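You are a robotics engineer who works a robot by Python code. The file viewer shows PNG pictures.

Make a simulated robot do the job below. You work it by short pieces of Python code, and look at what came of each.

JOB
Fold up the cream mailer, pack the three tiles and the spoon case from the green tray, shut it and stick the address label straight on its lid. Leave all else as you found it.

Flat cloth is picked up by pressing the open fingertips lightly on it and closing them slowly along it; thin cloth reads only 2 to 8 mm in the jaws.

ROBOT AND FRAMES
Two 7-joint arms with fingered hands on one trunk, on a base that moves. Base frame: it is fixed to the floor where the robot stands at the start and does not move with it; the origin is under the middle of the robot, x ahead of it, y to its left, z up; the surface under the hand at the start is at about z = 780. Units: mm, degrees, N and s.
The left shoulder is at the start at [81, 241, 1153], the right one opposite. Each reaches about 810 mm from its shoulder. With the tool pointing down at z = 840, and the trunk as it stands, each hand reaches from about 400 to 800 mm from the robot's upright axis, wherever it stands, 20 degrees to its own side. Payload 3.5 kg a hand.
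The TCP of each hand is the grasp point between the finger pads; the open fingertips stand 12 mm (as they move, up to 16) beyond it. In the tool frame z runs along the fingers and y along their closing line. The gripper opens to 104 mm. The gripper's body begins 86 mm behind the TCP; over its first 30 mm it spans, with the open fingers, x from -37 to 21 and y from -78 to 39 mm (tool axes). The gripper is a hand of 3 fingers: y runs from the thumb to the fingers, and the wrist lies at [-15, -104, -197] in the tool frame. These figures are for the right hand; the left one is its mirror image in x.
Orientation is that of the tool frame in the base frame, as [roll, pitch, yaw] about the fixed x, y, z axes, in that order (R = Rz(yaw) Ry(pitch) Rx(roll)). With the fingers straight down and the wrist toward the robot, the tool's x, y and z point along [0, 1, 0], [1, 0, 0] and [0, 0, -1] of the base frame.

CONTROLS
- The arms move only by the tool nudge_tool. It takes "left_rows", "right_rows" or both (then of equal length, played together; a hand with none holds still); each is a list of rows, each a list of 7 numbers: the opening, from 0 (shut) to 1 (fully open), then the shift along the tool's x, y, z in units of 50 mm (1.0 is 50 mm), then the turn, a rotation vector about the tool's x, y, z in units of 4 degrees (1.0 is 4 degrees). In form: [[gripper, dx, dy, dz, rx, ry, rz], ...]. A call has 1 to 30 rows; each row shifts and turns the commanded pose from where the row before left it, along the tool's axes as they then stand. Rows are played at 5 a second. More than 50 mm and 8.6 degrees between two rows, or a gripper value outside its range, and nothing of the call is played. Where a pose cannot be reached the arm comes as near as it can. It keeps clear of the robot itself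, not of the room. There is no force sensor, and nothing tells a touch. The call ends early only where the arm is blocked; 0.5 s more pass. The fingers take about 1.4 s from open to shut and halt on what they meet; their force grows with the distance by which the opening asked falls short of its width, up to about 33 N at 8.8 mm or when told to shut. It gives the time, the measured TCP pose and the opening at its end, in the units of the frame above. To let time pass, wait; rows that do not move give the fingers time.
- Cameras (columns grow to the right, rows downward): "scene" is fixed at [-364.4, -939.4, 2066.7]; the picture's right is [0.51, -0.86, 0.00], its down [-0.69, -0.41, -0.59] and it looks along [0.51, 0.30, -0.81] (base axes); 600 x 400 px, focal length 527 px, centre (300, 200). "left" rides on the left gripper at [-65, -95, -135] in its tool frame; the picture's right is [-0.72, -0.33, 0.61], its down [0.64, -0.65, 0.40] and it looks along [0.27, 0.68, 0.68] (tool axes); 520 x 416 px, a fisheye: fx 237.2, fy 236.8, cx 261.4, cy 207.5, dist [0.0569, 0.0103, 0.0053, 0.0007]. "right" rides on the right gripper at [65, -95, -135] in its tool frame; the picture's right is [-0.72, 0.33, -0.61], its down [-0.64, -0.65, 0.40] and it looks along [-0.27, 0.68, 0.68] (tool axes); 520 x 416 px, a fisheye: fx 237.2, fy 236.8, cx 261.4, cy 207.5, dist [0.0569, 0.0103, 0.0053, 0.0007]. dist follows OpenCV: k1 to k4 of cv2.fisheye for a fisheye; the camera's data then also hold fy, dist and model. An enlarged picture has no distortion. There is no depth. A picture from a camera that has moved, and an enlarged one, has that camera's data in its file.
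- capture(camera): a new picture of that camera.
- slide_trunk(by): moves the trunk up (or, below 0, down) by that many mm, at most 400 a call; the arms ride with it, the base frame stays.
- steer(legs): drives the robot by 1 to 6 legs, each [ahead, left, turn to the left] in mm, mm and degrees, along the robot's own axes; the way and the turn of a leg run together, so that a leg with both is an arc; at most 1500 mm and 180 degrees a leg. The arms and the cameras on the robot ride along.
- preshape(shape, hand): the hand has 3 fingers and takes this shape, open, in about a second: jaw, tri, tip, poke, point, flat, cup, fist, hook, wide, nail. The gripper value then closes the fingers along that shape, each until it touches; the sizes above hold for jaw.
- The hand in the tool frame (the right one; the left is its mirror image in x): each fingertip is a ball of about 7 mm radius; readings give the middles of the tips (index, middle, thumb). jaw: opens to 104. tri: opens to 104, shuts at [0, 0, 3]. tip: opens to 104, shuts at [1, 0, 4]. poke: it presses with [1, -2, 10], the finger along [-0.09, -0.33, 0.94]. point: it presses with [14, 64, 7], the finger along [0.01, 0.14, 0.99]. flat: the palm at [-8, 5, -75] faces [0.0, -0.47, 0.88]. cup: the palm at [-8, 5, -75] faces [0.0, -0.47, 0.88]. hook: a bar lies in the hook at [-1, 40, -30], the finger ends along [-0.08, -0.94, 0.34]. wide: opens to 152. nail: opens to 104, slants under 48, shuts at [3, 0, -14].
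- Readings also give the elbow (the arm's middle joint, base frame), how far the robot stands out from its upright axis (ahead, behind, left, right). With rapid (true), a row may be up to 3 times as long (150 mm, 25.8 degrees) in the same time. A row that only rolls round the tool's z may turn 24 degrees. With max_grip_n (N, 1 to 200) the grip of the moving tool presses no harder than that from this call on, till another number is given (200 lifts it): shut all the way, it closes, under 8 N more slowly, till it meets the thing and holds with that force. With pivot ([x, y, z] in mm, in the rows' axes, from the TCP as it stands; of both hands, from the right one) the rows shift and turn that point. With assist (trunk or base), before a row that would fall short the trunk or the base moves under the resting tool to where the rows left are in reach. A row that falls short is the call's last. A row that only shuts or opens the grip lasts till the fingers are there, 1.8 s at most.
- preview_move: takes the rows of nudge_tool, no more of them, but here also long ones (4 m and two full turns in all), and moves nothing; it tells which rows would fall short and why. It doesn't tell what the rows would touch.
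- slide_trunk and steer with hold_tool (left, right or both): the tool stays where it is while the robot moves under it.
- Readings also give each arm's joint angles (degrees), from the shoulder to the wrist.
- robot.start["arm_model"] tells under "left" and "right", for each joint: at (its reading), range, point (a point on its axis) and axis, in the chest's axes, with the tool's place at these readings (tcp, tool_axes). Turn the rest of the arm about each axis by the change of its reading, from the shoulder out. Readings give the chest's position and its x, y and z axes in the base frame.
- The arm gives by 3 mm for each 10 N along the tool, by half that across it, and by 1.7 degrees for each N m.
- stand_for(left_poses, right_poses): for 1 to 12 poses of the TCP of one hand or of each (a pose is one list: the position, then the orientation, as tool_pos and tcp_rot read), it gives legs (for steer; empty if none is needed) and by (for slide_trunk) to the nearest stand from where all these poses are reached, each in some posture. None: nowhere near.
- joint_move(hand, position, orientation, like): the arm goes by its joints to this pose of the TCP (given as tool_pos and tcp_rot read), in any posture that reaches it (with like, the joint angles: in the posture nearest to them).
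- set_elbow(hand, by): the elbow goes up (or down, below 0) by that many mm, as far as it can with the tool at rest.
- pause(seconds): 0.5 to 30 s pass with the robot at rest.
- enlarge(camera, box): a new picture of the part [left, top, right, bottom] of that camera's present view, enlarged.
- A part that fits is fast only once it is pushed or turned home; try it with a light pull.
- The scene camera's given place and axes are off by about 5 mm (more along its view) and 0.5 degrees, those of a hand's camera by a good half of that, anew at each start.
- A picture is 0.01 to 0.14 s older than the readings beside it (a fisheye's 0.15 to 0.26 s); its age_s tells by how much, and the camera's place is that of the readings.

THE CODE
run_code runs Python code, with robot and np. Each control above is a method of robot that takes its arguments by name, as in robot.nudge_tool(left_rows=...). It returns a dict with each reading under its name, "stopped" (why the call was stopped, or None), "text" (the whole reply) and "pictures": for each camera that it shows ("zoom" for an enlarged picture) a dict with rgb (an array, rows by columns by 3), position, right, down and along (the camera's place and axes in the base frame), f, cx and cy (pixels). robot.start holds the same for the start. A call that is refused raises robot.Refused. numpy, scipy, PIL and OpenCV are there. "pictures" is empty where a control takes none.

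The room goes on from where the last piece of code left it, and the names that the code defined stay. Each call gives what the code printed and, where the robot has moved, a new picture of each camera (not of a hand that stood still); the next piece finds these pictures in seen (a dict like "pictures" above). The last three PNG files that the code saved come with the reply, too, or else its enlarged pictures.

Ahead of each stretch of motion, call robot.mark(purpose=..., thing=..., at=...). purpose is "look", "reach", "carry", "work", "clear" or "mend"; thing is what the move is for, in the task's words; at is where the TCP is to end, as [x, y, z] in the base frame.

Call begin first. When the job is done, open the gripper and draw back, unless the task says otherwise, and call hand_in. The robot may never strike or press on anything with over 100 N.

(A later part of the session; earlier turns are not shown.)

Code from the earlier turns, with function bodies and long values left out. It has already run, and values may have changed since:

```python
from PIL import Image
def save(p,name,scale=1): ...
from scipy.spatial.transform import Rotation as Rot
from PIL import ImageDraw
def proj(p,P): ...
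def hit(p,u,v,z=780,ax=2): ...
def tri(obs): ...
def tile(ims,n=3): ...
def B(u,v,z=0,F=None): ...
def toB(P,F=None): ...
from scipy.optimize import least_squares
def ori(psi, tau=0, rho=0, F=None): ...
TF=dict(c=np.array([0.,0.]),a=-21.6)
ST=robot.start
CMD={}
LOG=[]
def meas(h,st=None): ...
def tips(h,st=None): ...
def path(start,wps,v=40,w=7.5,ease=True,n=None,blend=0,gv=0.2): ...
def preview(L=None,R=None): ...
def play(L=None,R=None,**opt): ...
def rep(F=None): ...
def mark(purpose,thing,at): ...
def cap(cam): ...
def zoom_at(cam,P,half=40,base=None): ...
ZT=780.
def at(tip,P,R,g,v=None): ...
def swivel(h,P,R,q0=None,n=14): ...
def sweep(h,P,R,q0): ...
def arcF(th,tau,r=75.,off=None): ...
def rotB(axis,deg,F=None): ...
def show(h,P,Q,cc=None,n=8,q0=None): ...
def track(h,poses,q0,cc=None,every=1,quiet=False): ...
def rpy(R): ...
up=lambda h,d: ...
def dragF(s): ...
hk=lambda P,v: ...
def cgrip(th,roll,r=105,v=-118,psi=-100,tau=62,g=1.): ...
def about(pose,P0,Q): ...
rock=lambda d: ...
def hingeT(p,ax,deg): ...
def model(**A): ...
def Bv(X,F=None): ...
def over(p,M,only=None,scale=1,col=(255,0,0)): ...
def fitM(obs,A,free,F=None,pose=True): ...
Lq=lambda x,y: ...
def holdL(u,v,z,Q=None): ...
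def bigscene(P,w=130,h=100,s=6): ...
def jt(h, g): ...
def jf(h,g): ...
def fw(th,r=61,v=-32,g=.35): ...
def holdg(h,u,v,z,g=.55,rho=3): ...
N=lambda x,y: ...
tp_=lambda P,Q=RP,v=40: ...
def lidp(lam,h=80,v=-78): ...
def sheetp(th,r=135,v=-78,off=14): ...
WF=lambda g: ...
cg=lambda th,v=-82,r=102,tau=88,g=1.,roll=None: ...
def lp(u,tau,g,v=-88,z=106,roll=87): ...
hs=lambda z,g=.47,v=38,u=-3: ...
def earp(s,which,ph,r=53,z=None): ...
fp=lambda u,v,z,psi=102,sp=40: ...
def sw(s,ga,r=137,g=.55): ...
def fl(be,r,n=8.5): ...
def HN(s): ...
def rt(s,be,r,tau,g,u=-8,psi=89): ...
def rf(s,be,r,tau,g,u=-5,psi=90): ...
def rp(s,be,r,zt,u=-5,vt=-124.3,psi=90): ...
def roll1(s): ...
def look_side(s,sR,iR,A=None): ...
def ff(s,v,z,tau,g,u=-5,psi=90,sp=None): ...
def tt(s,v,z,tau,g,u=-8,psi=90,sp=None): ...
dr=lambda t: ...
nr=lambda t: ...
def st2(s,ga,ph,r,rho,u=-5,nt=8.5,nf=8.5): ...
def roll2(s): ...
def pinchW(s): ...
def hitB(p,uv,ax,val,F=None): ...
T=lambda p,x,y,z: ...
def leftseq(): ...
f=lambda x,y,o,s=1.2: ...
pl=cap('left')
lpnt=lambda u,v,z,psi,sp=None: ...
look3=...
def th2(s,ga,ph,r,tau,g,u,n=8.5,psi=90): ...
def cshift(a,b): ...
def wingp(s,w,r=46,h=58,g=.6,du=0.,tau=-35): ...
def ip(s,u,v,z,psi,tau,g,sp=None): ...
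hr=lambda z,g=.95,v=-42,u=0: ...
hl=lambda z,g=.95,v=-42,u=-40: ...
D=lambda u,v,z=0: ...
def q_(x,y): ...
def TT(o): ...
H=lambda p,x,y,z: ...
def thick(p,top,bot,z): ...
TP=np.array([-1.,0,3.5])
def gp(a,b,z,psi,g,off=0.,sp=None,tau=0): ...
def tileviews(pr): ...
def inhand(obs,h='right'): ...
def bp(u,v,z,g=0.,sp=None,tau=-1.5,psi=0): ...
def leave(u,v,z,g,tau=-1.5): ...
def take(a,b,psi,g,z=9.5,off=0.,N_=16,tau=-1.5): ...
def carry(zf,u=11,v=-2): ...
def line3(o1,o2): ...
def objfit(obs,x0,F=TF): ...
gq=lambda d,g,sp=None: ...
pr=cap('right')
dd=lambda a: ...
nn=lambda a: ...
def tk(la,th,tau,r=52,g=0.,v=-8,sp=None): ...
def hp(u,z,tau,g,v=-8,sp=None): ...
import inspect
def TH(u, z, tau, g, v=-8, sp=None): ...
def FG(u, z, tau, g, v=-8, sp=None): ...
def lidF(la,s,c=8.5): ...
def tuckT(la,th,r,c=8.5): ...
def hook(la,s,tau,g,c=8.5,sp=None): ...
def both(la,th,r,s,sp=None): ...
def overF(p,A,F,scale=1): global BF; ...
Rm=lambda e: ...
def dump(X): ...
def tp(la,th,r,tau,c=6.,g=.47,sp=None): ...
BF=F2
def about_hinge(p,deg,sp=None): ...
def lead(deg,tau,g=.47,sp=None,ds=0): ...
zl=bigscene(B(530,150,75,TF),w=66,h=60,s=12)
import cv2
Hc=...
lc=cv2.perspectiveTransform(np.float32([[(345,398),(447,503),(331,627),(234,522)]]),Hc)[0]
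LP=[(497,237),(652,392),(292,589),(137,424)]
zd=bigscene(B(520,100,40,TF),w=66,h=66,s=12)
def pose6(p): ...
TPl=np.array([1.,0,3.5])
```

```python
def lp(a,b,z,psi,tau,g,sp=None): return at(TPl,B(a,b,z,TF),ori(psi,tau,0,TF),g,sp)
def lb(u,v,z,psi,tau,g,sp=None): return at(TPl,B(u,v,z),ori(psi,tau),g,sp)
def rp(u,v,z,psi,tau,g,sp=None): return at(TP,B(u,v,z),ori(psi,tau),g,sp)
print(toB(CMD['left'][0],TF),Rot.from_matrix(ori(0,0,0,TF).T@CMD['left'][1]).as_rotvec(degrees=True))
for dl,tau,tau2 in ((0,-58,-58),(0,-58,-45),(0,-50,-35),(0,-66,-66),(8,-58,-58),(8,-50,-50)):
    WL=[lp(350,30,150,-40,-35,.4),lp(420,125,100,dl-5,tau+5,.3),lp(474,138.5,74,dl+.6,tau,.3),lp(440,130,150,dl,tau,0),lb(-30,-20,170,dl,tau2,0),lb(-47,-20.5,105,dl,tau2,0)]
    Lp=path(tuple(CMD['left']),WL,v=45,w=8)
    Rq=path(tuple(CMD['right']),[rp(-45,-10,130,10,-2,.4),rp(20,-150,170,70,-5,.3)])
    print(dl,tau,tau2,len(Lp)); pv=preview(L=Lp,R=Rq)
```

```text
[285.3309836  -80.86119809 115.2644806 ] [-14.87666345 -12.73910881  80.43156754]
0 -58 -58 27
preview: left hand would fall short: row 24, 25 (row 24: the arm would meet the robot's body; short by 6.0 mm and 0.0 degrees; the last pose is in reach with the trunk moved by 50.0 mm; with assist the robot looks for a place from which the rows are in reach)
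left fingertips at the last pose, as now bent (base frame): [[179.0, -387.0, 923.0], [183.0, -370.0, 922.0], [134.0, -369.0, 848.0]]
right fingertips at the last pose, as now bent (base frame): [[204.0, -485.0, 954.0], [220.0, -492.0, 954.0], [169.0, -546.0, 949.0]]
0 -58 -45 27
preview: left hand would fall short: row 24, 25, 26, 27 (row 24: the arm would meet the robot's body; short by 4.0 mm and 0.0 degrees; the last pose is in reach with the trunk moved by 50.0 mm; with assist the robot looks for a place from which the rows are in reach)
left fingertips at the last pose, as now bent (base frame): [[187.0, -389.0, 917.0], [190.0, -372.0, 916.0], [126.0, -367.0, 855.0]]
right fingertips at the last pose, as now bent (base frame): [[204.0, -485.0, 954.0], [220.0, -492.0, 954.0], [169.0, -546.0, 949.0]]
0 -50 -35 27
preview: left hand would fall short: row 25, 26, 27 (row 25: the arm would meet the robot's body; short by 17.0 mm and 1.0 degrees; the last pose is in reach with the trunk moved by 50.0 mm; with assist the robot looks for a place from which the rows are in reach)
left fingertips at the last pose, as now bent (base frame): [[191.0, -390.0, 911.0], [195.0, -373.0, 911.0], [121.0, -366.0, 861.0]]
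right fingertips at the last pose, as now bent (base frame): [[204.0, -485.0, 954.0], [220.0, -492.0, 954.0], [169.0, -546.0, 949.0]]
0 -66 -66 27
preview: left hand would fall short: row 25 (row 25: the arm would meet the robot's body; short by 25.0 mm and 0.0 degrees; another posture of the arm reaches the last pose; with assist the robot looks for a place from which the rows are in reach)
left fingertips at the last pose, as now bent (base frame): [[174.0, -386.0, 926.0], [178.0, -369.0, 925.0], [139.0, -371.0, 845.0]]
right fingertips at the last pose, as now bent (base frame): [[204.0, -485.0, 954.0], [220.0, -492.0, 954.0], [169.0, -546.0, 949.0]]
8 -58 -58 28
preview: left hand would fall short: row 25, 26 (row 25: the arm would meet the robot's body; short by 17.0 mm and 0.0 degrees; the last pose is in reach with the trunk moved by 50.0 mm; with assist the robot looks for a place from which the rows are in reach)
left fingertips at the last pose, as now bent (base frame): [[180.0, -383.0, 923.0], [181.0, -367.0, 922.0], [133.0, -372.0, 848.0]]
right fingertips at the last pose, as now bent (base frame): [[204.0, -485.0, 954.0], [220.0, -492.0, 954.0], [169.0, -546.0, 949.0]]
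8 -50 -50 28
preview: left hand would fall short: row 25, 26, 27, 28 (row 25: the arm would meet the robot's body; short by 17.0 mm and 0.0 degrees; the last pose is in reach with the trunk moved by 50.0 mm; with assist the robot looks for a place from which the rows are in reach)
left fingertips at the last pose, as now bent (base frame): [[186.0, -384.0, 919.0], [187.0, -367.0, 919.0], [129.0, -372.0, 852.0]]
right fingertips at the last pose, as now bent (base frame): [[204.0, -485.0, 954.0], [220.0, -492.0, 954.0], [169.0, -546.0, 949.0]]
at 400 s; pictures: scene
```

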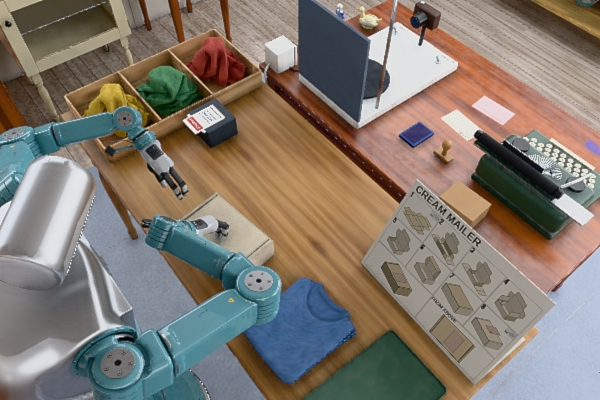

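```python
WL=[lp(345,10,135,-48,-30,.5),lp(412,112,98,-12,-50,.35),lp(446,138,75,.6,-58,.3,25)]
Lp=path(tuple(CMD['left']),WL,v=42,w=8,blend=1.2)
Rq=path(tuple(CMD['right']),[rp(-53,-4,100,0,-2,.54,12),rp(-30,-40,150,20,-3,.45),rp(50,-140,175,70,-5,.3)],v=35,w=8,blend=.8)
for p in Lp: print(toB(p[0],TF).round(0),toB(p[0]+p[1]@np.array([15,-104,-197]),TF).round(0),toB(p[0]+p[1]@np.array([-65,-95,-135]),TF).round(0))
track('left',Lp,ST['left_joint angles'],every=3)
pv=preview(L=Lp,R=Rq)
print(len(Lp),len(Rq),sorted({tuple(np.round(toB(np.r_[l['robot x, y, heading'][:2],ZT],TF)[:2],-1)) for l in LOG}))
```

```text
[291. -72. 118.] [271.  91. 270.] [199.  46. 213.]
[302. -55. 122.] [261. 110. 267.] [196.  55. 212.]
[315. -34. 127.] [250. 130. 264.] [193.  65. 210.]
[328. -13. 132.] [239. 146. 261.] [193.  72. 209.]
[341.   7. 134.] [229. 159. 254.] [194.  77. 204.]
[354.  27. 131.] [218. 168. 239.] [196.  81. 191.]
[367.  47. 125.] [209. 173. 219.] [200.  83. 173.]
[379.  66. 117.] [202. 176. 198.] [207.  84. 155.]
[392.  86. 110.] [199. 175. 176.] [217.  83. 137.]
[406. 104. 102.] [199. 171. 153.] [231.  81. 119.]
[421. 120.  92.] [205. 164. 128.] [249.  77.  97.]
[435. 131.  82.] [214. 155. 106.] [268.  73.  78.]
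[443. 137.  77.] [221. 150.  93.] [279.  70.  68.]
0 [27, 68, -21, 107, 118, -64, -66] 0.0 [  4. 175. 262.]
3 [5, 73, -3, 105, 128, -47, -68] 0.0 [-37. 188. 283.]
6 [-8, 64, 12, 102, 127, -32, -69] 0.0 [-70. 173. 242.]
9 [-3, 47, 13, 96, 125, -20, -78] 0.0 [-76. 125. 171.]
12 [8, 26, 19, 85, 123, -19, -96] 0.0 [-38.  43. 106.]
preview: every row is in reach
left fingertips at the last pose, as now bent (base frame): [[485.0, -50.0, 893.0], [490.0, -34.0, 892.0], [442.0, -27.0, 818.0]]
right fingertips at the last pose, as now bent (base frame): [[235.0, -483.0, 959.0], [251.0, -490.0, 959.0], [201.0, -544.0, 954.0]]
13 12 [(np.float64(-260.0), np.float64(-130.0)), (np.float64(-150.0), np.float64(-130.0)), (np.float64(-130.0), np.float64(-340.0))]
at 400 s; pictures: scene
```

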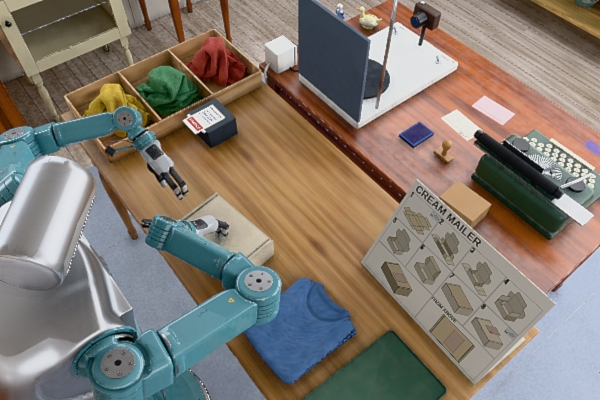

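```python
mark('reach','address label',Lp[-1][0])
r=play(L=Lp,R=Rq)
rep(TF)
look3((0,0,60))
```

```text
left tcpB [442.5 136.8  78.5] err [-0.5 -0.2  1.6] 0.2deg w 32.6 q [8, 28, 18, 85, 127, -18, -99]
   tips [[457.1, 132.0, 95.4], [458.2, 148.6, 96.3], [433.6, 136.6, 58.0]] tool [[-4.9, 22.0, 3.4], [11.7, 23.4, 4.0], [-0.2, -22.1, 3.2]]
right tcpB [ 394.8 -395.8  180.3] err [-1.1  1.1  1.8] 0.4deg w 30.9 q [96, 37, -86, 94, 104, -53, -25]
   tips [[394.0, -372.8, 177.7], [410.9, -375.5, 178.4], [389.9, -418.1, 174.9]] tool [[6.0, 21.9, 4.5], [-11.1, 23.1, 3.9], [-0.3, -23.3, 3.4]]
at 403 s; pictures: scene, right, left, a.png, b.png
```

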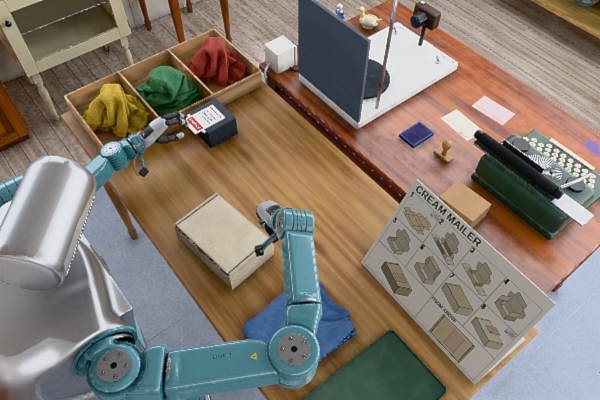

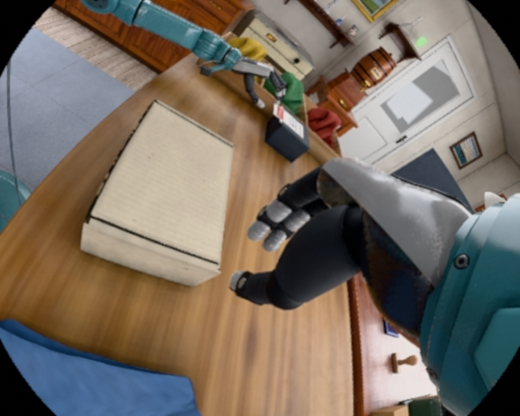

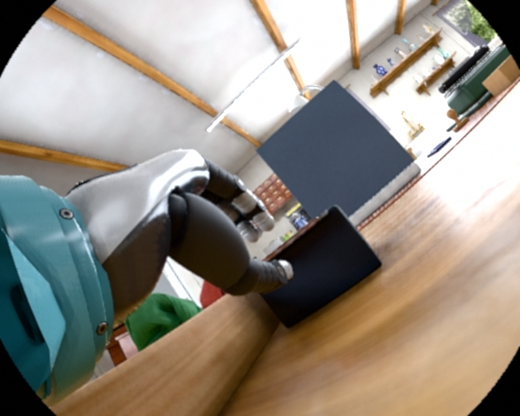

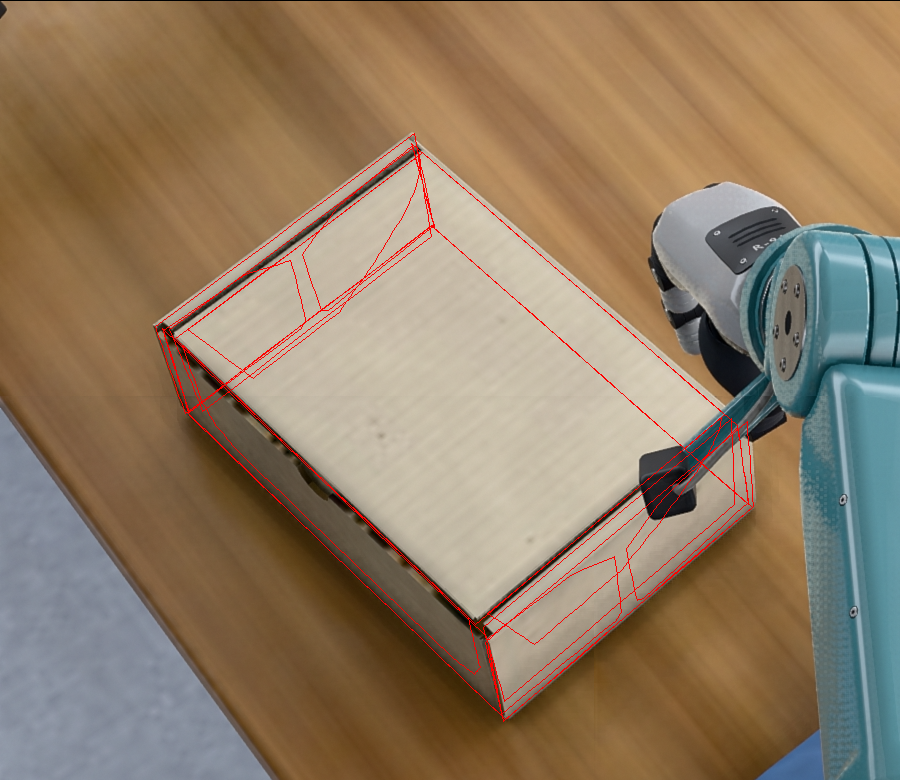

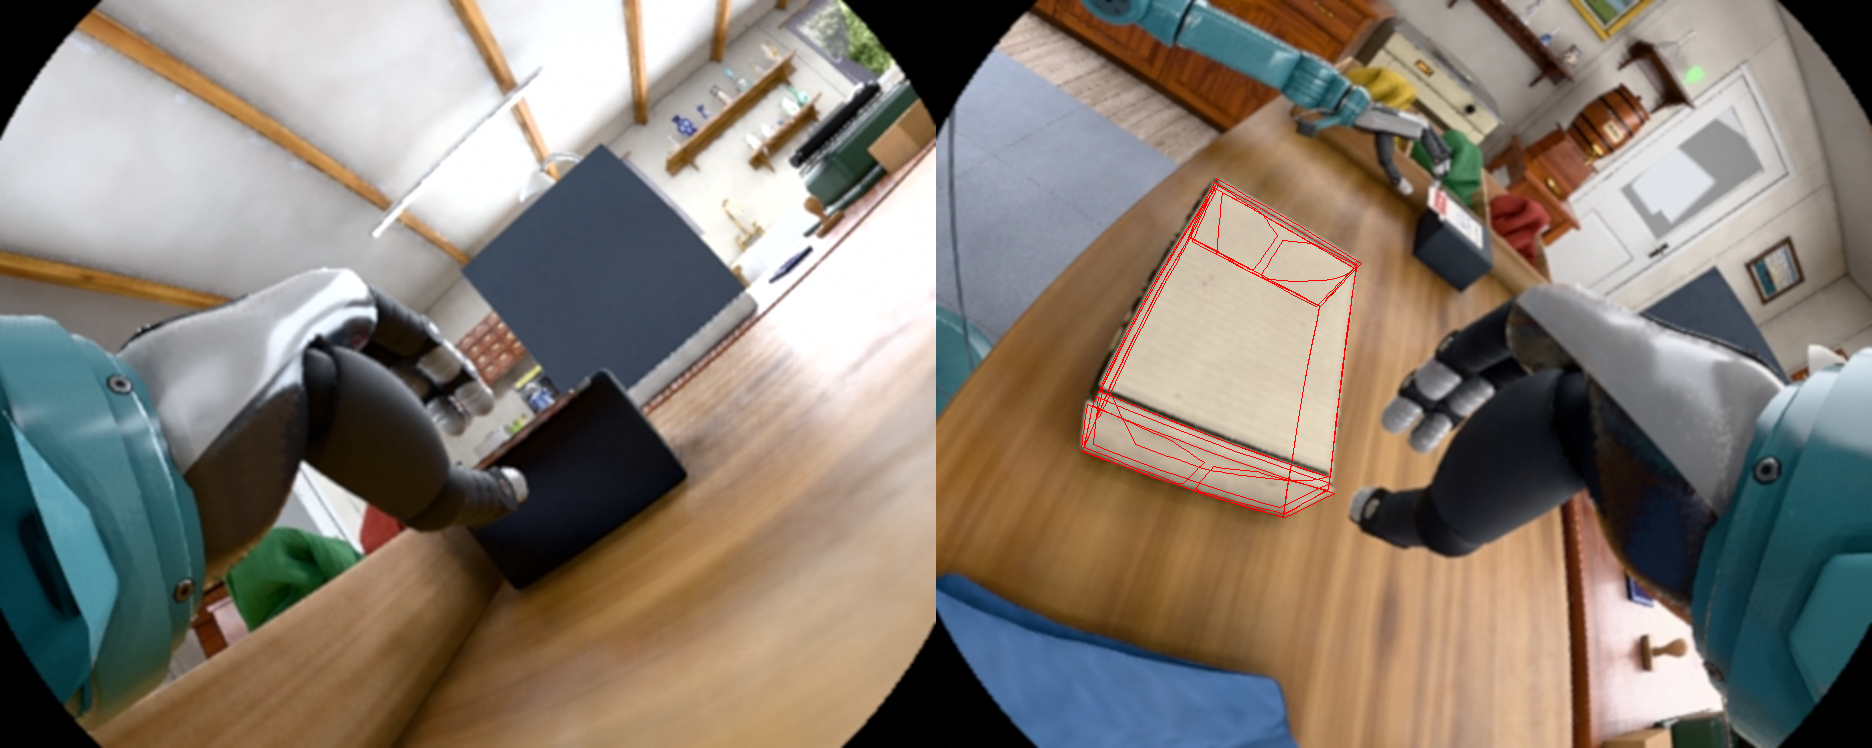

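```python
za=zoom_at('left',B(470,138,74,TF),half=55,base=pl)
zb=zoom_at('right',B(500,138,74,TF),half=36,base=pr)
zl=bigscene(B(500,140,75,TF),w=66,h=60,s=12)
def dots(p,Xs,scale=1,col=(0,255,0)):
    im=Image.fromarray(np.asarray(p['rgb']))
    if scale!=1: im=im.resize((int(im.width*scale),int(im.height*scale)),Image.BICUBIC)
    d=ImageDraw.Draw(im)
    for X in Xs:
        x,y=(proj(p,X)+.5)*scale-.5; d.ellipse([x-3,y-3,x+3,y+3],outline=col)
    return np.array(im)
LC=[B(a,b,74,TF) for a,b in ((577.8,177.8),(578.6,101.6),(464,99.4),(462.9,176.9))]
Xs=LC+list(tips('left'))
save(tile([dots(za,Xs,1.7),dots(zb,Xs,1.7)],2),'a.png');save(dots(zl,Xs),'b.png')
```

```text
at 403 s; pictures: a.png, b.png
```

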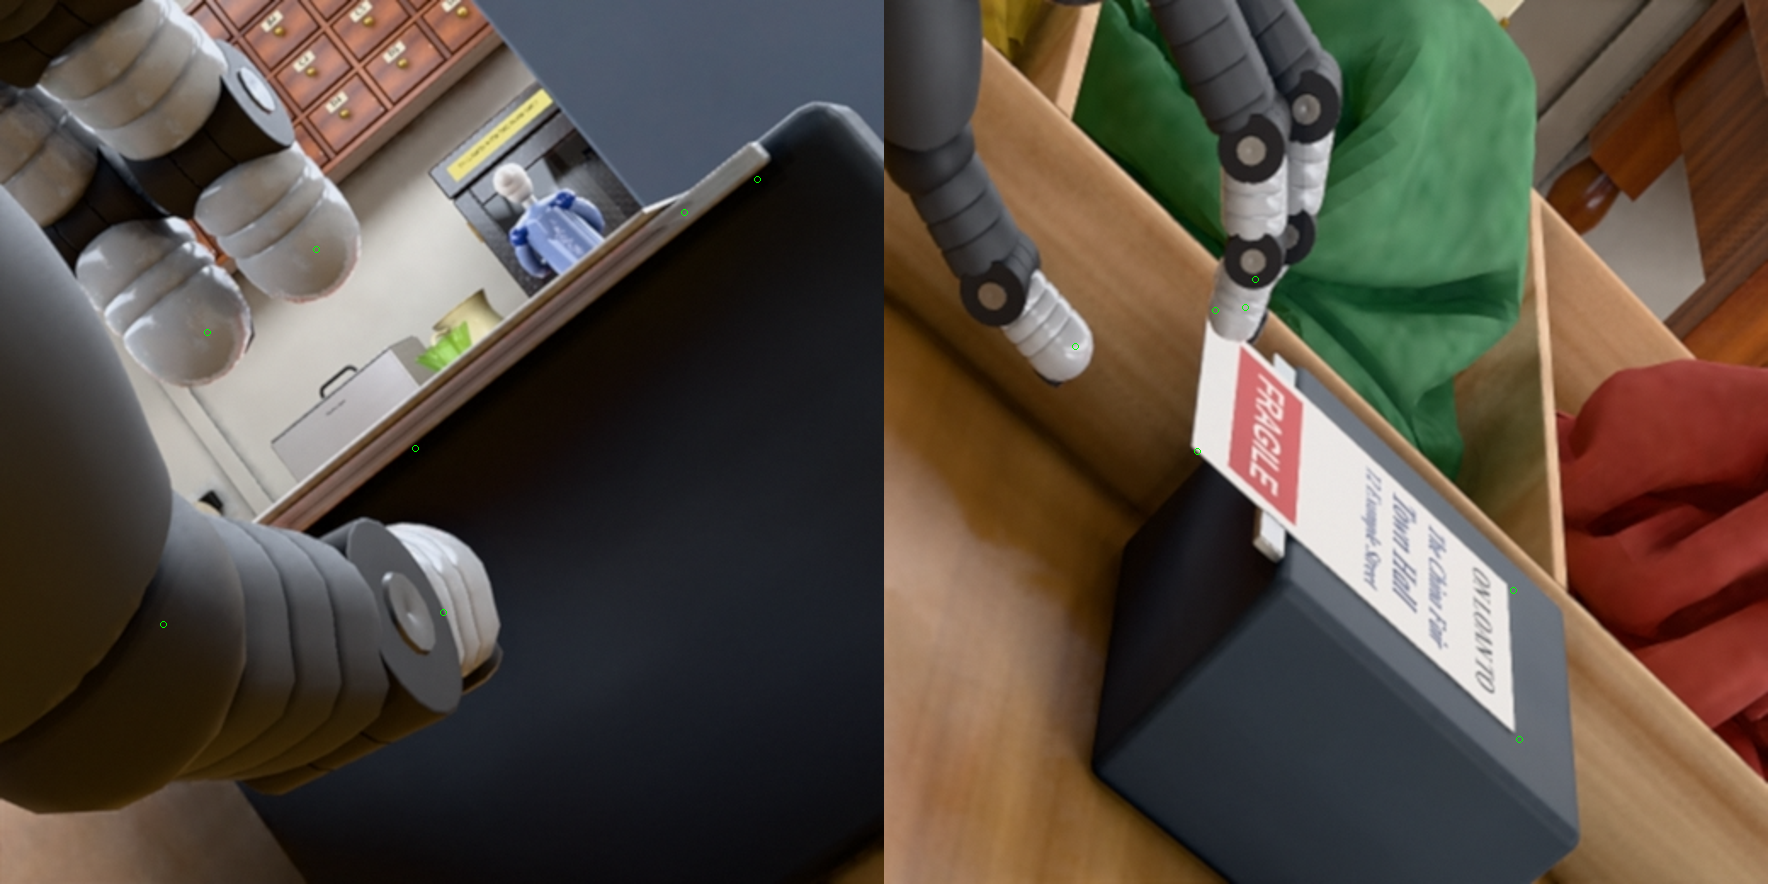

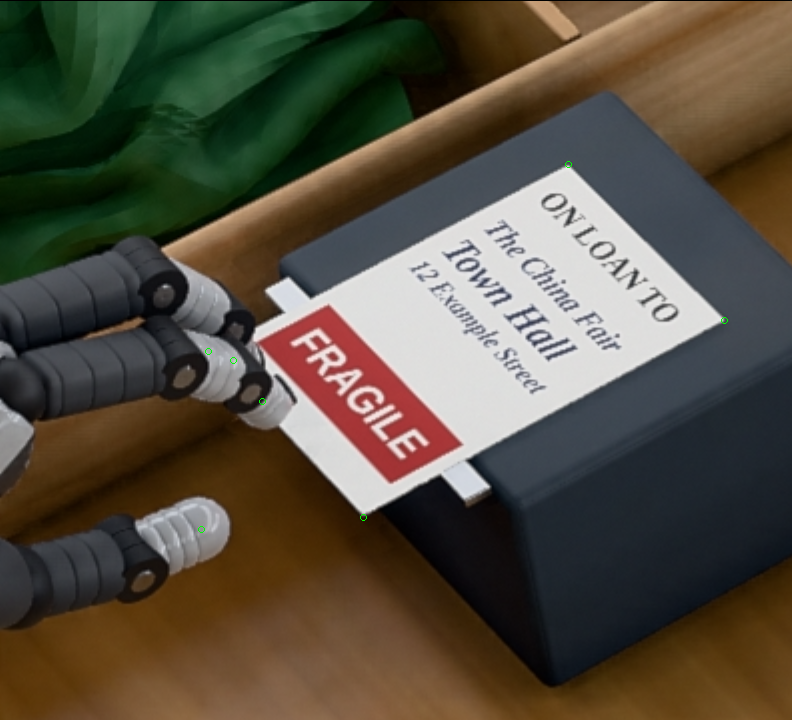

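```python
X,e=tri([(za,644/1.7,209/1.7),(zb,(1191-884)/1.7,447/1.7),(zl,363,516)]);print(toB(X,TF).round(1),e)
X2,e=tri([(zb,(1514-884)/1.7,730/1.7),(zl,725,320)]);print(toB(X2,TF).round(1),e)
X3,e=tri([(zb,(1508-884)/1.7,583/1.7),(zl,569,165)]);print(toB(X3,TF).round(1),e)
X4,e=tri([(za,762/1.7,148/1.7),(zb,(1275-884)/1.7,548/1.7),(zl,470,495)]);print('bar',toB(X4,TF).round(1),e)
```

```text
[463.  100.8  74.8] [2.5, 1.6, 1.5]
[577.  101.2  74.9] [1.4, 1.4]
[576.2 177.4  74.7] [1.2, 1.2]
bar [491.   90.   73.8] [1.5, 1.0, 0.8]
at 403 s; pictures: none, as the robot has not moved
```

```python
gp_=lp(477,139,75,.6,-58,.22,14)
L1=path(tuple(CMD['left']),[gp_],w=6)
mark('reach','address label',gp_[0])
r=play(L=L1+[(gp_[0],gp_[1],0.)],max_grip_n=200)
rep(TF)
pl=cap('left');pr=cap('right')
za=zoom_at('left',B(480,138,76,TF),half=55,base=pl)
zb=zoom_at('right',B(500,138,80,TF),half=36,base=pr)
zl=bigscene(B(500,140,75,TF),w=66,h=60,s=12)
Xs=list(tips('left'))
save(tile([dots(za,Xs,1.7),dots(zb,Xs,1.7)],2),'a.png');save(dots(zl,Xs),'b.png')
```

```text
left tcpB [472.5 138.9  80.1] err [-1.6  0.9  3.2] 0.6deg w 0.2 q [14, 28, 15, 79, 128, -19, -101]
   tips [[478.7, 132.9, 81.8], [479.3, 150.2, 83.8], [470.6, 139.1, 72.8]] tool [[-6.0, 4.8, 4.4], [11.3, 6.7, 3.9], [0.2, -7.2, 2.3]]
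right tcpB [ 394.6 -396.   180.4] err [-1.3  0.9  1.9] 0.4deg w 31.0 q [96, 37, -86, 94, 104, -53, -25]
   tips [[393.6, -371.9, 178.5], [410.6, -375.7, 178.5], [389.7, -418.4, 175.0]] tool [[6.4, 23.0, 3.9], [-11.1, 23.1, 3.9], [-0.3, -23.3, 3.4]]
at 406 s; pictures: scene, left, a.png, b.png
```

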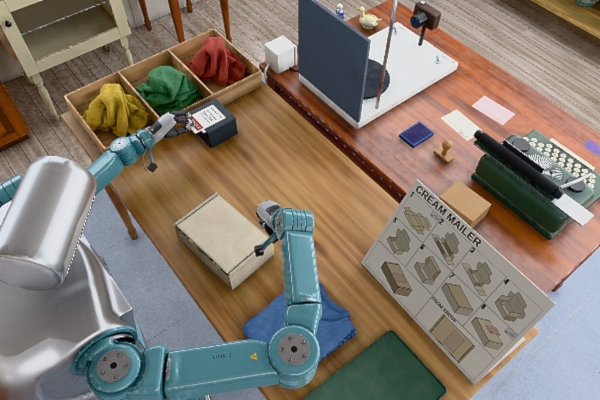

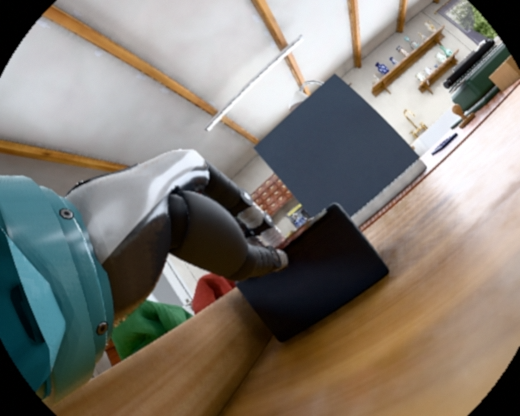

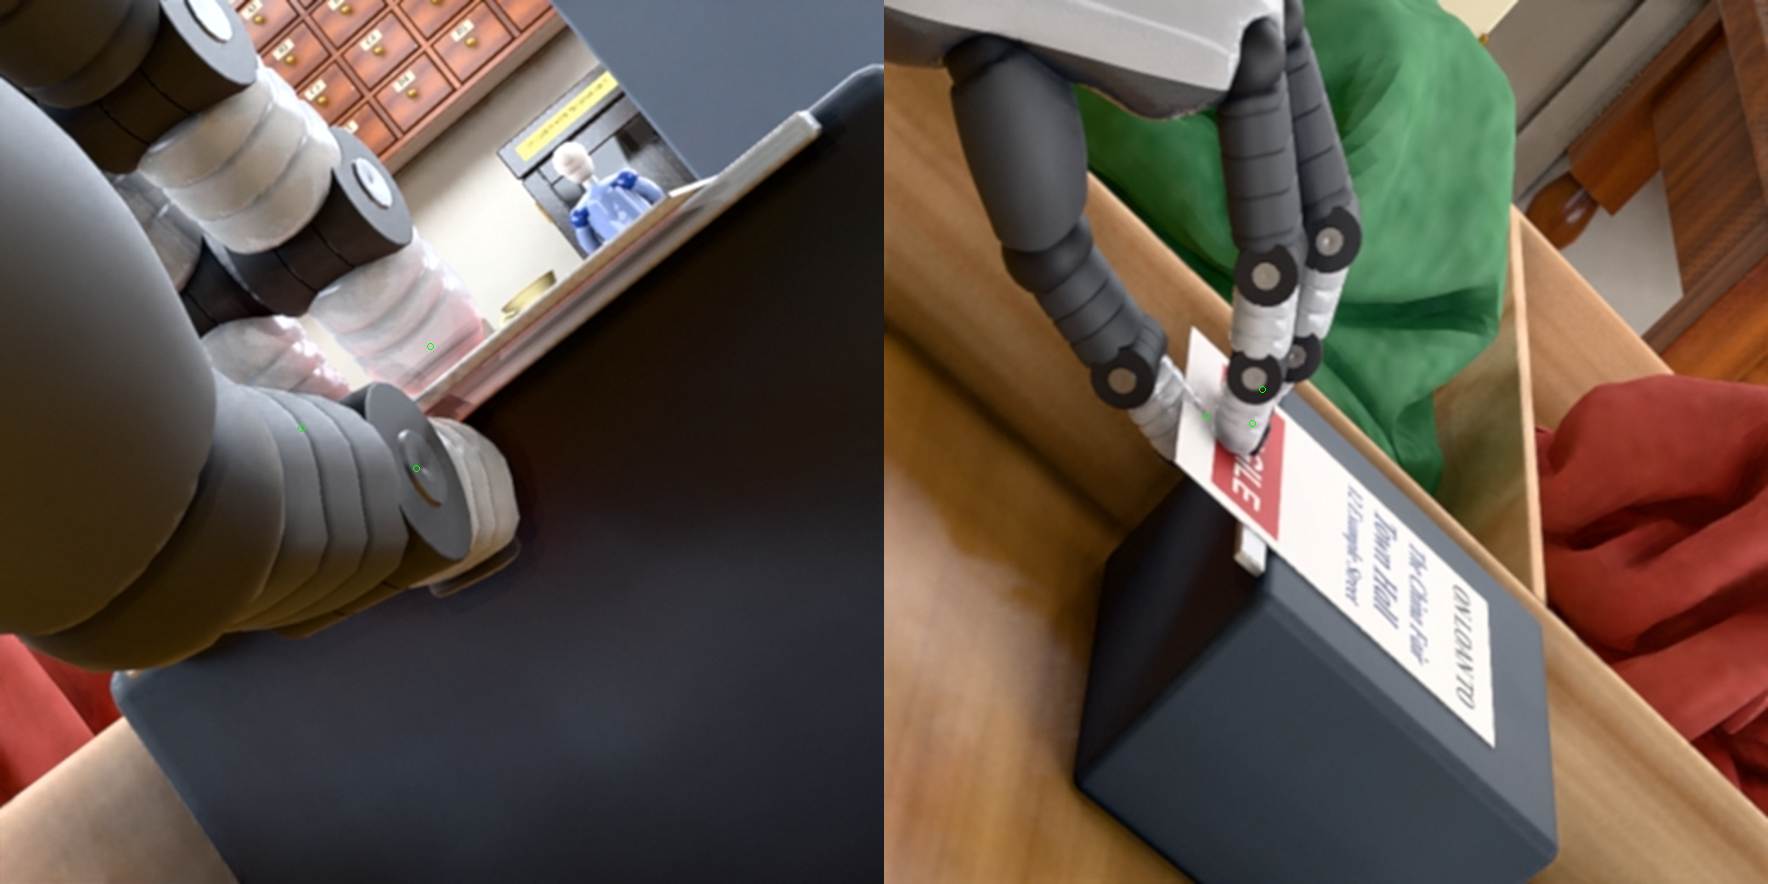

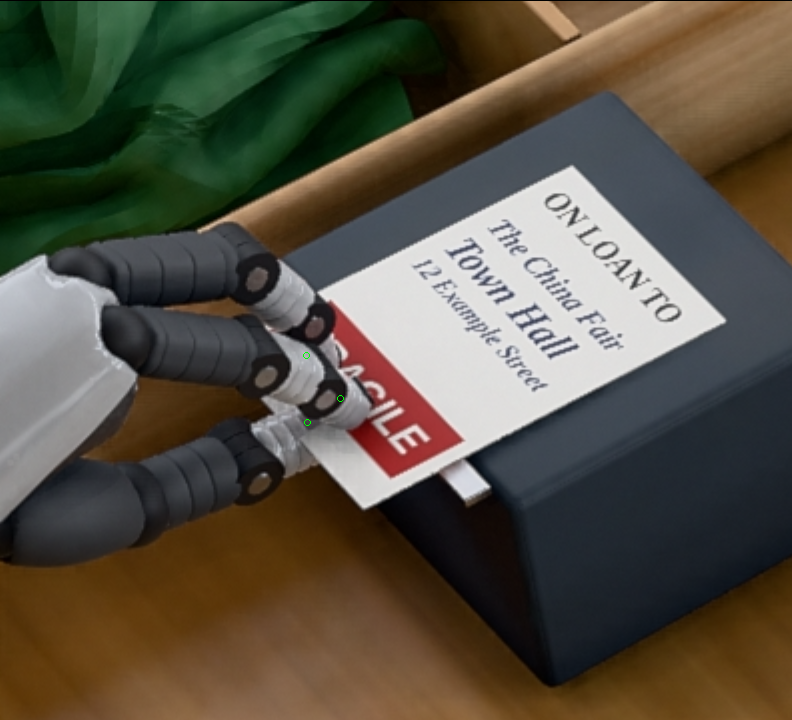

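```python
L2=path(tuple(CMD['left']),[lp(479,139,88,.6,-58,0,6),lp(483,139,104,.6,-58,0,8)],w=6)
mark('work','address label',L2[-1][0])
r=play(L=L2)
rep(TF)
def lookL(P,half=36,w=66,h=60):
    global pl,pr,za,zb,zl
    pl=cap('left');pr=cap('right')
    za=zoom_at('left',P,half=75,base=pl);zb=zoom_at('right',P,half=half,base=pr);zl=bigscene(P,w=w,h=h,s=12)
    Xs=list(tips('left'))
    save(tile([dots(za,Xs,1.7),dots(zb,Xs,1.7)],2),'a.png');save(dots(zl,Xs),'b.png')
lookL(B(510,138,90,TF))
```

```text
left tcpB [479.4 138.7 108. ] err [-0.6  0.8  2.1] 0.4deg w 0.1 q [14, 34, 11, 83, 127, -13, -94]
   tips [[484.4, 133.0, 109.4], [483.7, 147.2, 111.3], [478.0, 138.5, 102.5]] tool [[-5.7, 3.8, 3.5], [8.5, 5.1, 1.9], [-0.2, -5.4, 1.7]]
right tcpB [ 394.8 -395.9  180.3] err [-1.1  1.   1.8] 0.4deg w 31.0 q [96, 37, -86, 94, 104, -53, -25]
   tips [[393.8, -371.8, 178.4], [410.8, -375.6, 178.4], [389.9, -418.3, 174.9]] tool [[6.4, 23.0, 3.9], [-11.1, 23.1, 3.9], [-0.3, -23.3, 3.4]]
at 407 s; pictures: scene, left, a.png, b.png
```

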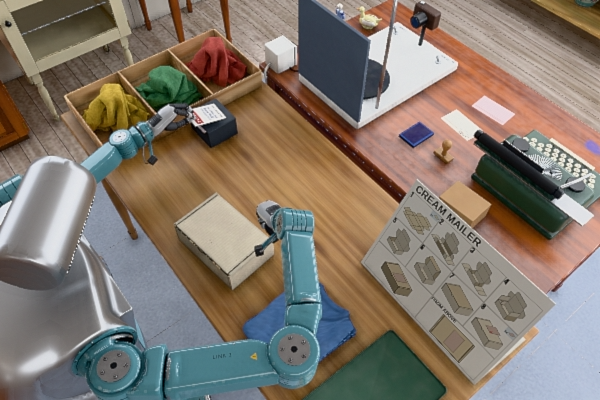

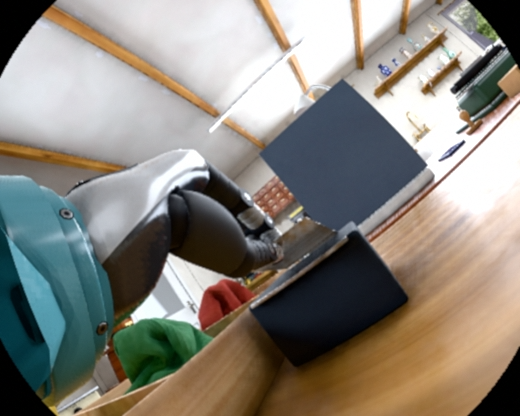

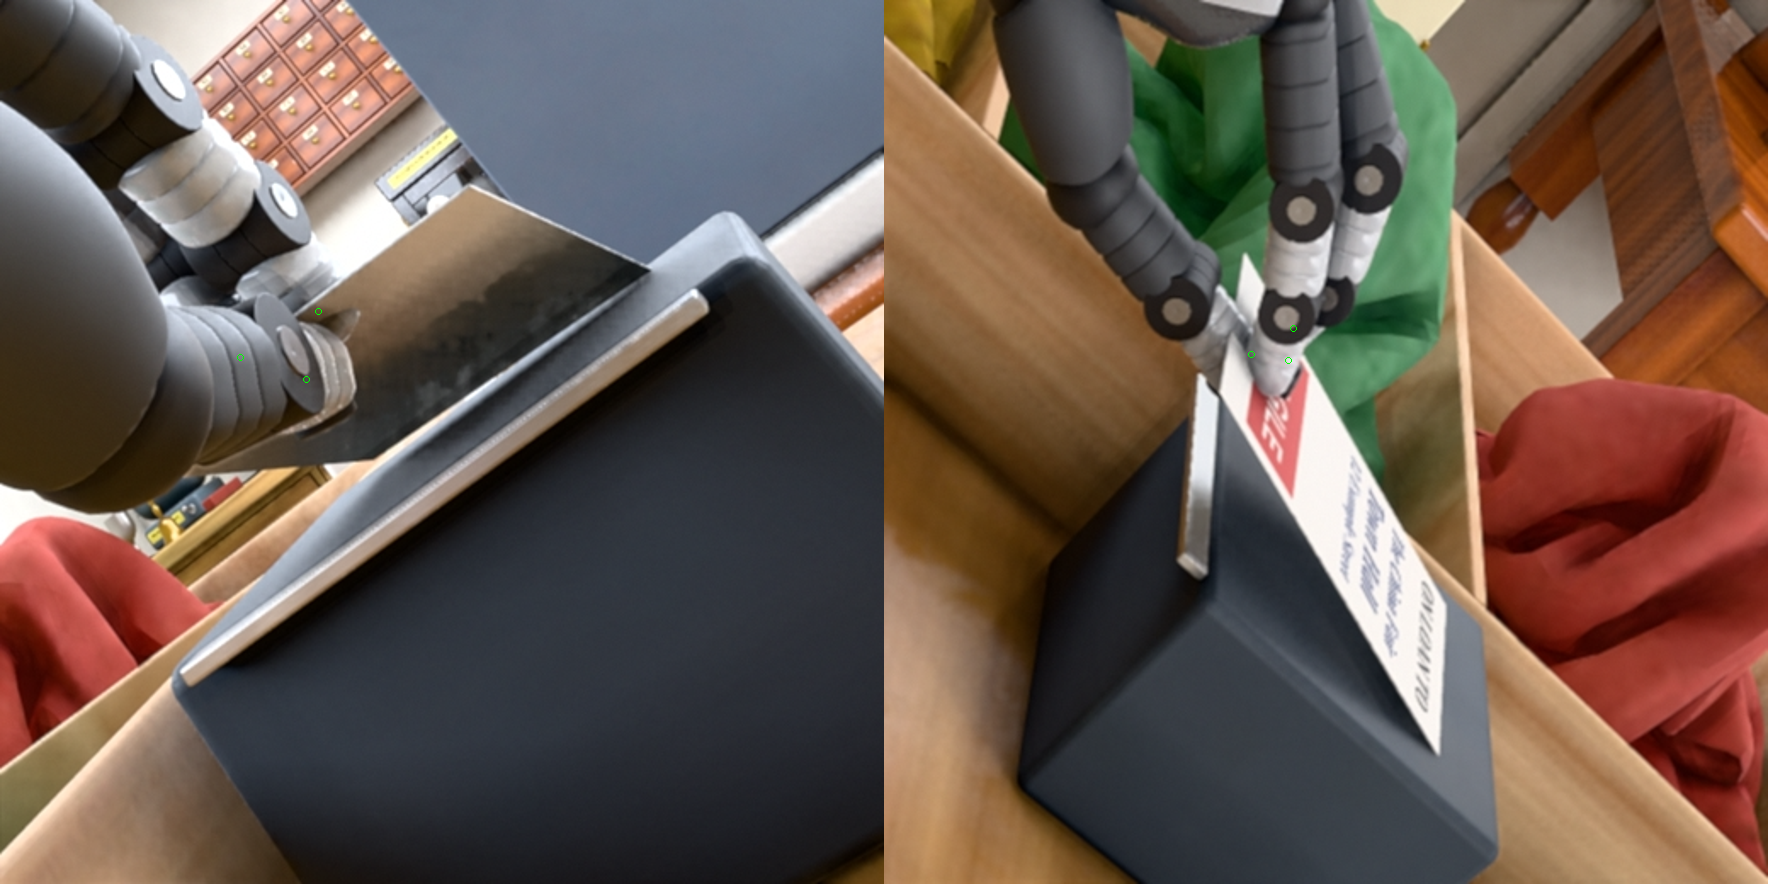

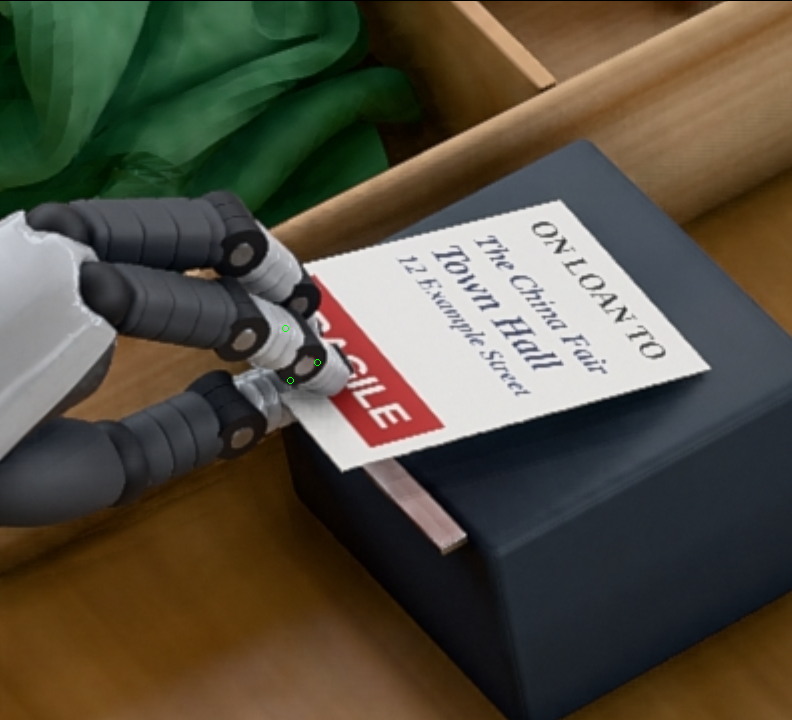

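```python
L3=path(tuple(CMD['left']),[lp(484,139,122,.6,-66,0,10),lp(478,136,150,.6,-74,0,16),lp(465,125,165,1.5,-74,0,20)],w=5,blend=.5)
track('left',L3,ST['left_joint angles'],every=1)
pv=preview(L=L3)
if 'every row' in pv['text']:
    mark('carry','address label',L3[-1][0])
    r=play(L=L3)
    rep(TF)
    lookL(B(500,125,145,TF))
```

```text
0 [15, 31, 13, 82, 127, -15, -97] 0.0 [ -8.  62. 121.]
1 [16, 27, 17, 81, 128, -19, -101] 0.0 [ -2.  46. 112.]
2 [17, 24, 21, 80, 129, -24, -106] 0.0 [  5.  30. 106.]
3 [18, 21, 24, 80, 131, -27, -110] 0.0 [  9.  18. 101.]
4 [19, 18, 26, 81, 132, -30, -113] 0.0 [11.  8. 97.]
5 [16, 19, 26, 86, 131, -27, -111] 0.0 [ 1.  8. 95.]
6 [15, 19, 25, 89, 131, -25, -110] 0.0 [-6.  8. 94.]
preview: every row is in reach
left fingertips at the last pose, as now bent (base frame): [[476.0, -61.0, 950.0], [481.0, -48.0, 951.0], [475.0, -54.0, 942.0]]
left tcpB [460.5 124.9 166.4] err [-1.2  1.   0.4] 0.4deg w 0.1 q [15, 19, 25, 88, 132, -25, -109]
   tips [[465.6, 119.3, 169.1], [464.7, 132.2, 171.1], [461.2, 124.7, 162.9]] tool [[-5.7, 4.0, 4.0], [7.2, 5.7, 2.9], [-0.2, -3.1, 1.7]]
right tcpB [ 394.8 -395.8  180.2] err [-1.   1.   1.7] 0.4deg w 31.0 q [96, 37, -86, 94, 104, -53, -25]
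   tips [[393.8, -371.7, 178.3], [410.9, -375.6, 178.3], [390.0, -418.2, 174.8]] tool [[6.4, 23.0, 3.9], [-11.1, 23.1, 3.9], [-0.3, -23.3, 3.4]]
at 409 s; pictures: scene, left, a.png, b.png
```

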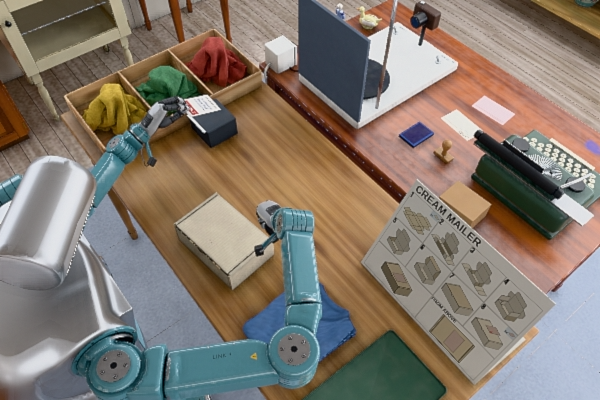

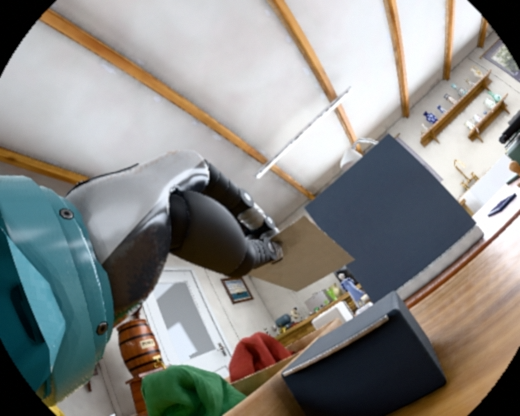

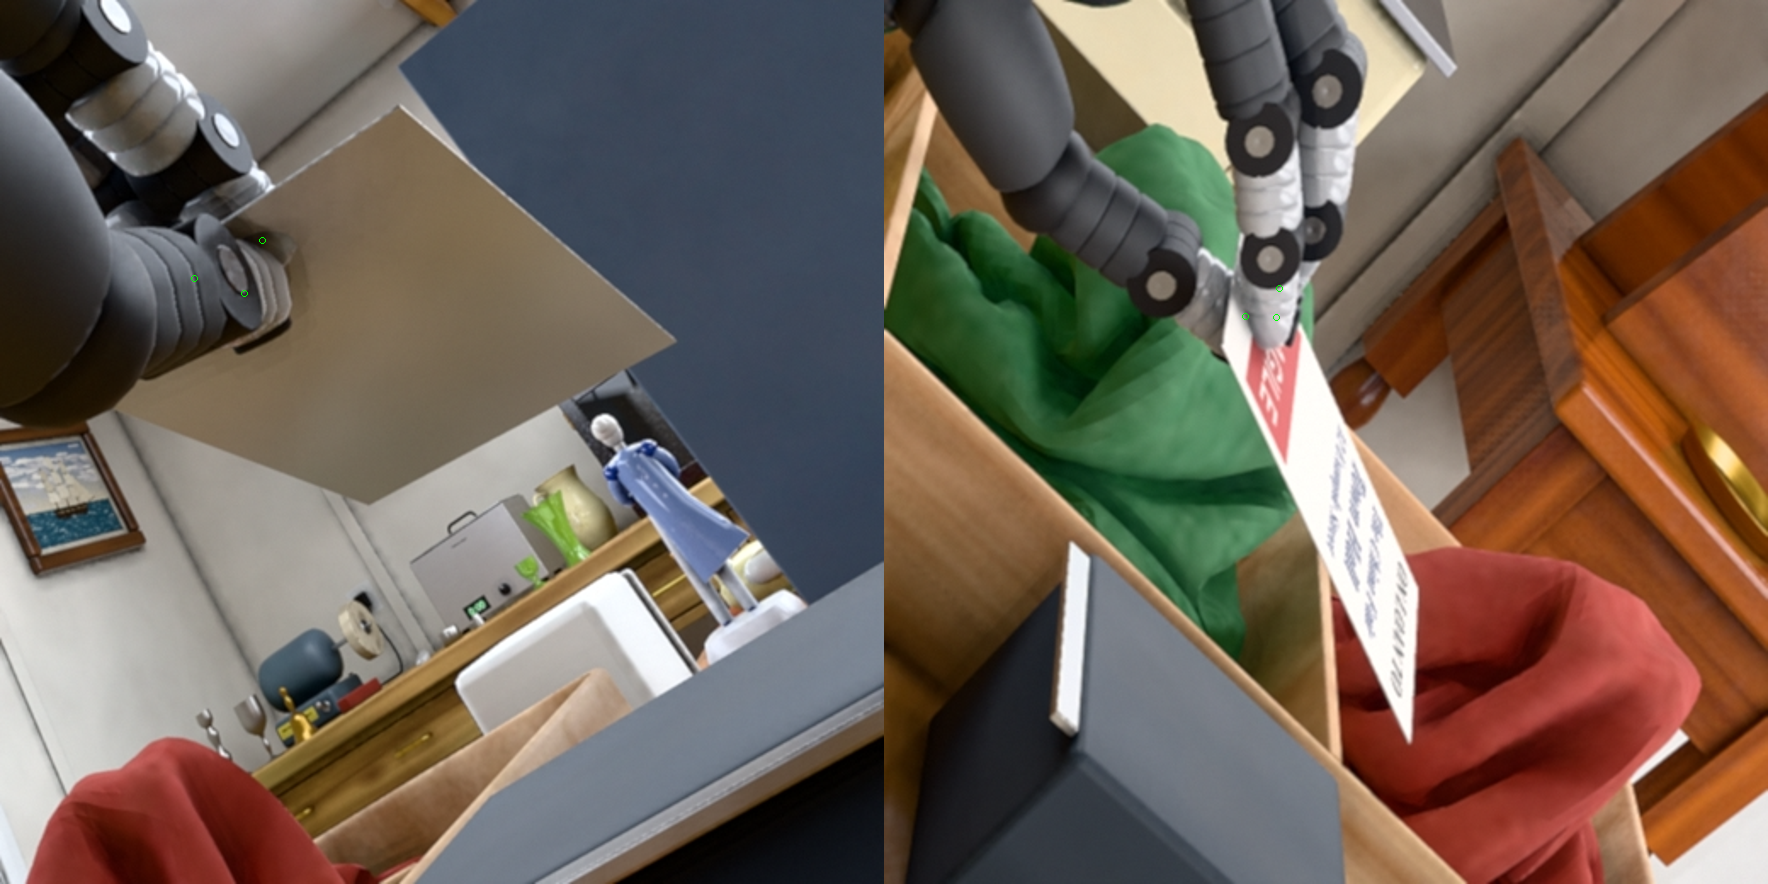

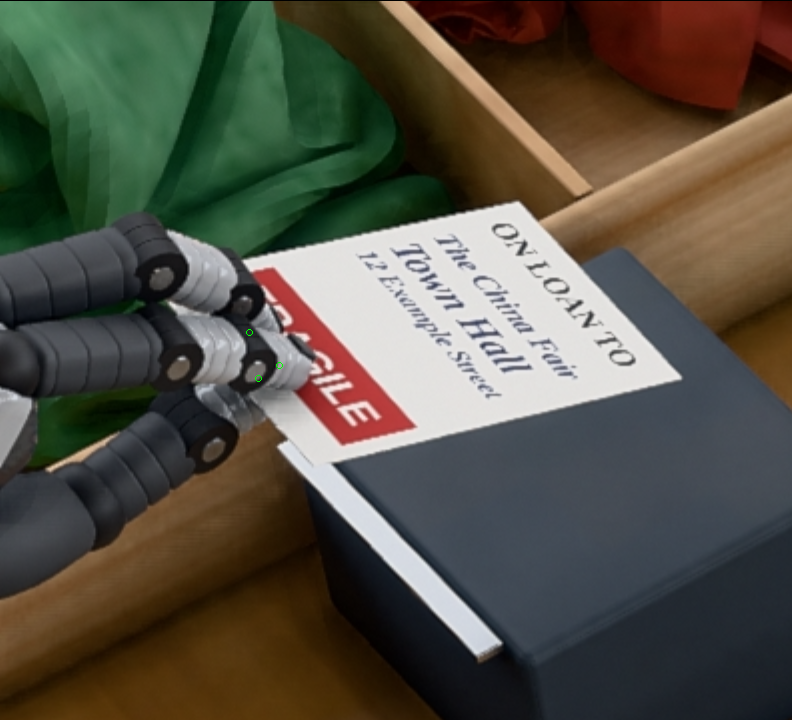

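```python
LW,LL=38.2,57.5
CN=dict(FL=(LL,LW,0),FR=(LL,-LW,0),NR=(-LL,-LW,0),NL=(-LL,LW,0))
def labfit(obs,c0,F=None,w=None):
    F=F or BF
    def Rof(x): return Rot.from_euler('z',F['a']+x[3],degrees=True).as_matrix()@Rot.from_euler('y',x[4],degrees=True).as_matrix()@Rot.from_euler('x',x[5],degrees=True).as_matrix()
    def fn(x):
        c=B(*x[:3],F);Q=Rof(x);res=[]
        for p,n,uv in obs:
            X=c+Q@np.array(CN[n],float);res+=list((proj(p,X)-np.array(uv))*((X-p['position'])@p['along'])/p['f'])
        return np.array(res)
    s=least_squares(fn,np.r_[c0,0,15,0]);x=s.x
    print('centre',x[:3].round(1),'yaw,slope,roll',x[3:].round(1),'res',np.linalg.norm(s.fun.reshape(-1,2),axis=1).round(1))
    c=B(*x[:3],F);Q=Rof(x)
    print({n:toB(c+Q@np.array(v,float),F).round(1).tolist() for n,v in CN.items()})
    return c,Q
g17=lambda x,y,o=0:((x-o)/1.7,y/1.7)
obs=[(za,'NR',g17(401,105)),(za,'FR',g17(676,341)),(za,'FL',g17(371,503)),(zb,'NR',g17(1222,345,884)),(zb,'FR',g17(1410,743,884)),(zb,'FL',g17(1419,588,884)),(zl,'FL',(517,202)),(zl,'FR',(682,379)),(zl,'NR',(314,464))]
cL,QL=labfit(obs,[505,125,150],TF)
P_,R_=meas('left'); cT=R_.T@(cL-P_); QT=R_.T@QL
print('in tool',cT.round(1),QT.round(2)); print('tips in label',[(QL.T@(t-cL)).round(1) for t in tips('left')])
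```

```text
centre [506.4 126.  152. ] yaw,slope,roll [ 2.6 18.5  6.3] res [1.3 1.6 1.6 2.  1.3 0.7 1.4 0.8 2.8]
{'FL': [560.4, 166.5, 137.7], 'FR': [561.2, 90.5, 129.8], 'NR': [452.3, 85.6, 166.3], 'NL': [451.5, 161.6, 174.2]}
in tool [ 0.1 -1.  48.1] [[ 0.02  0.99 -0.1 ]
 [-0.04  0.1   0.99]
 [ 1.   -0.02  0.04]]
tips in label [array([-44.4,  -4.5,   3.7]), array([-45.3,   8.5,   4.1]), array([-46.3,   0.3,  -4. ])]
at 409 s; pictures: none, as the robot has not moved
```

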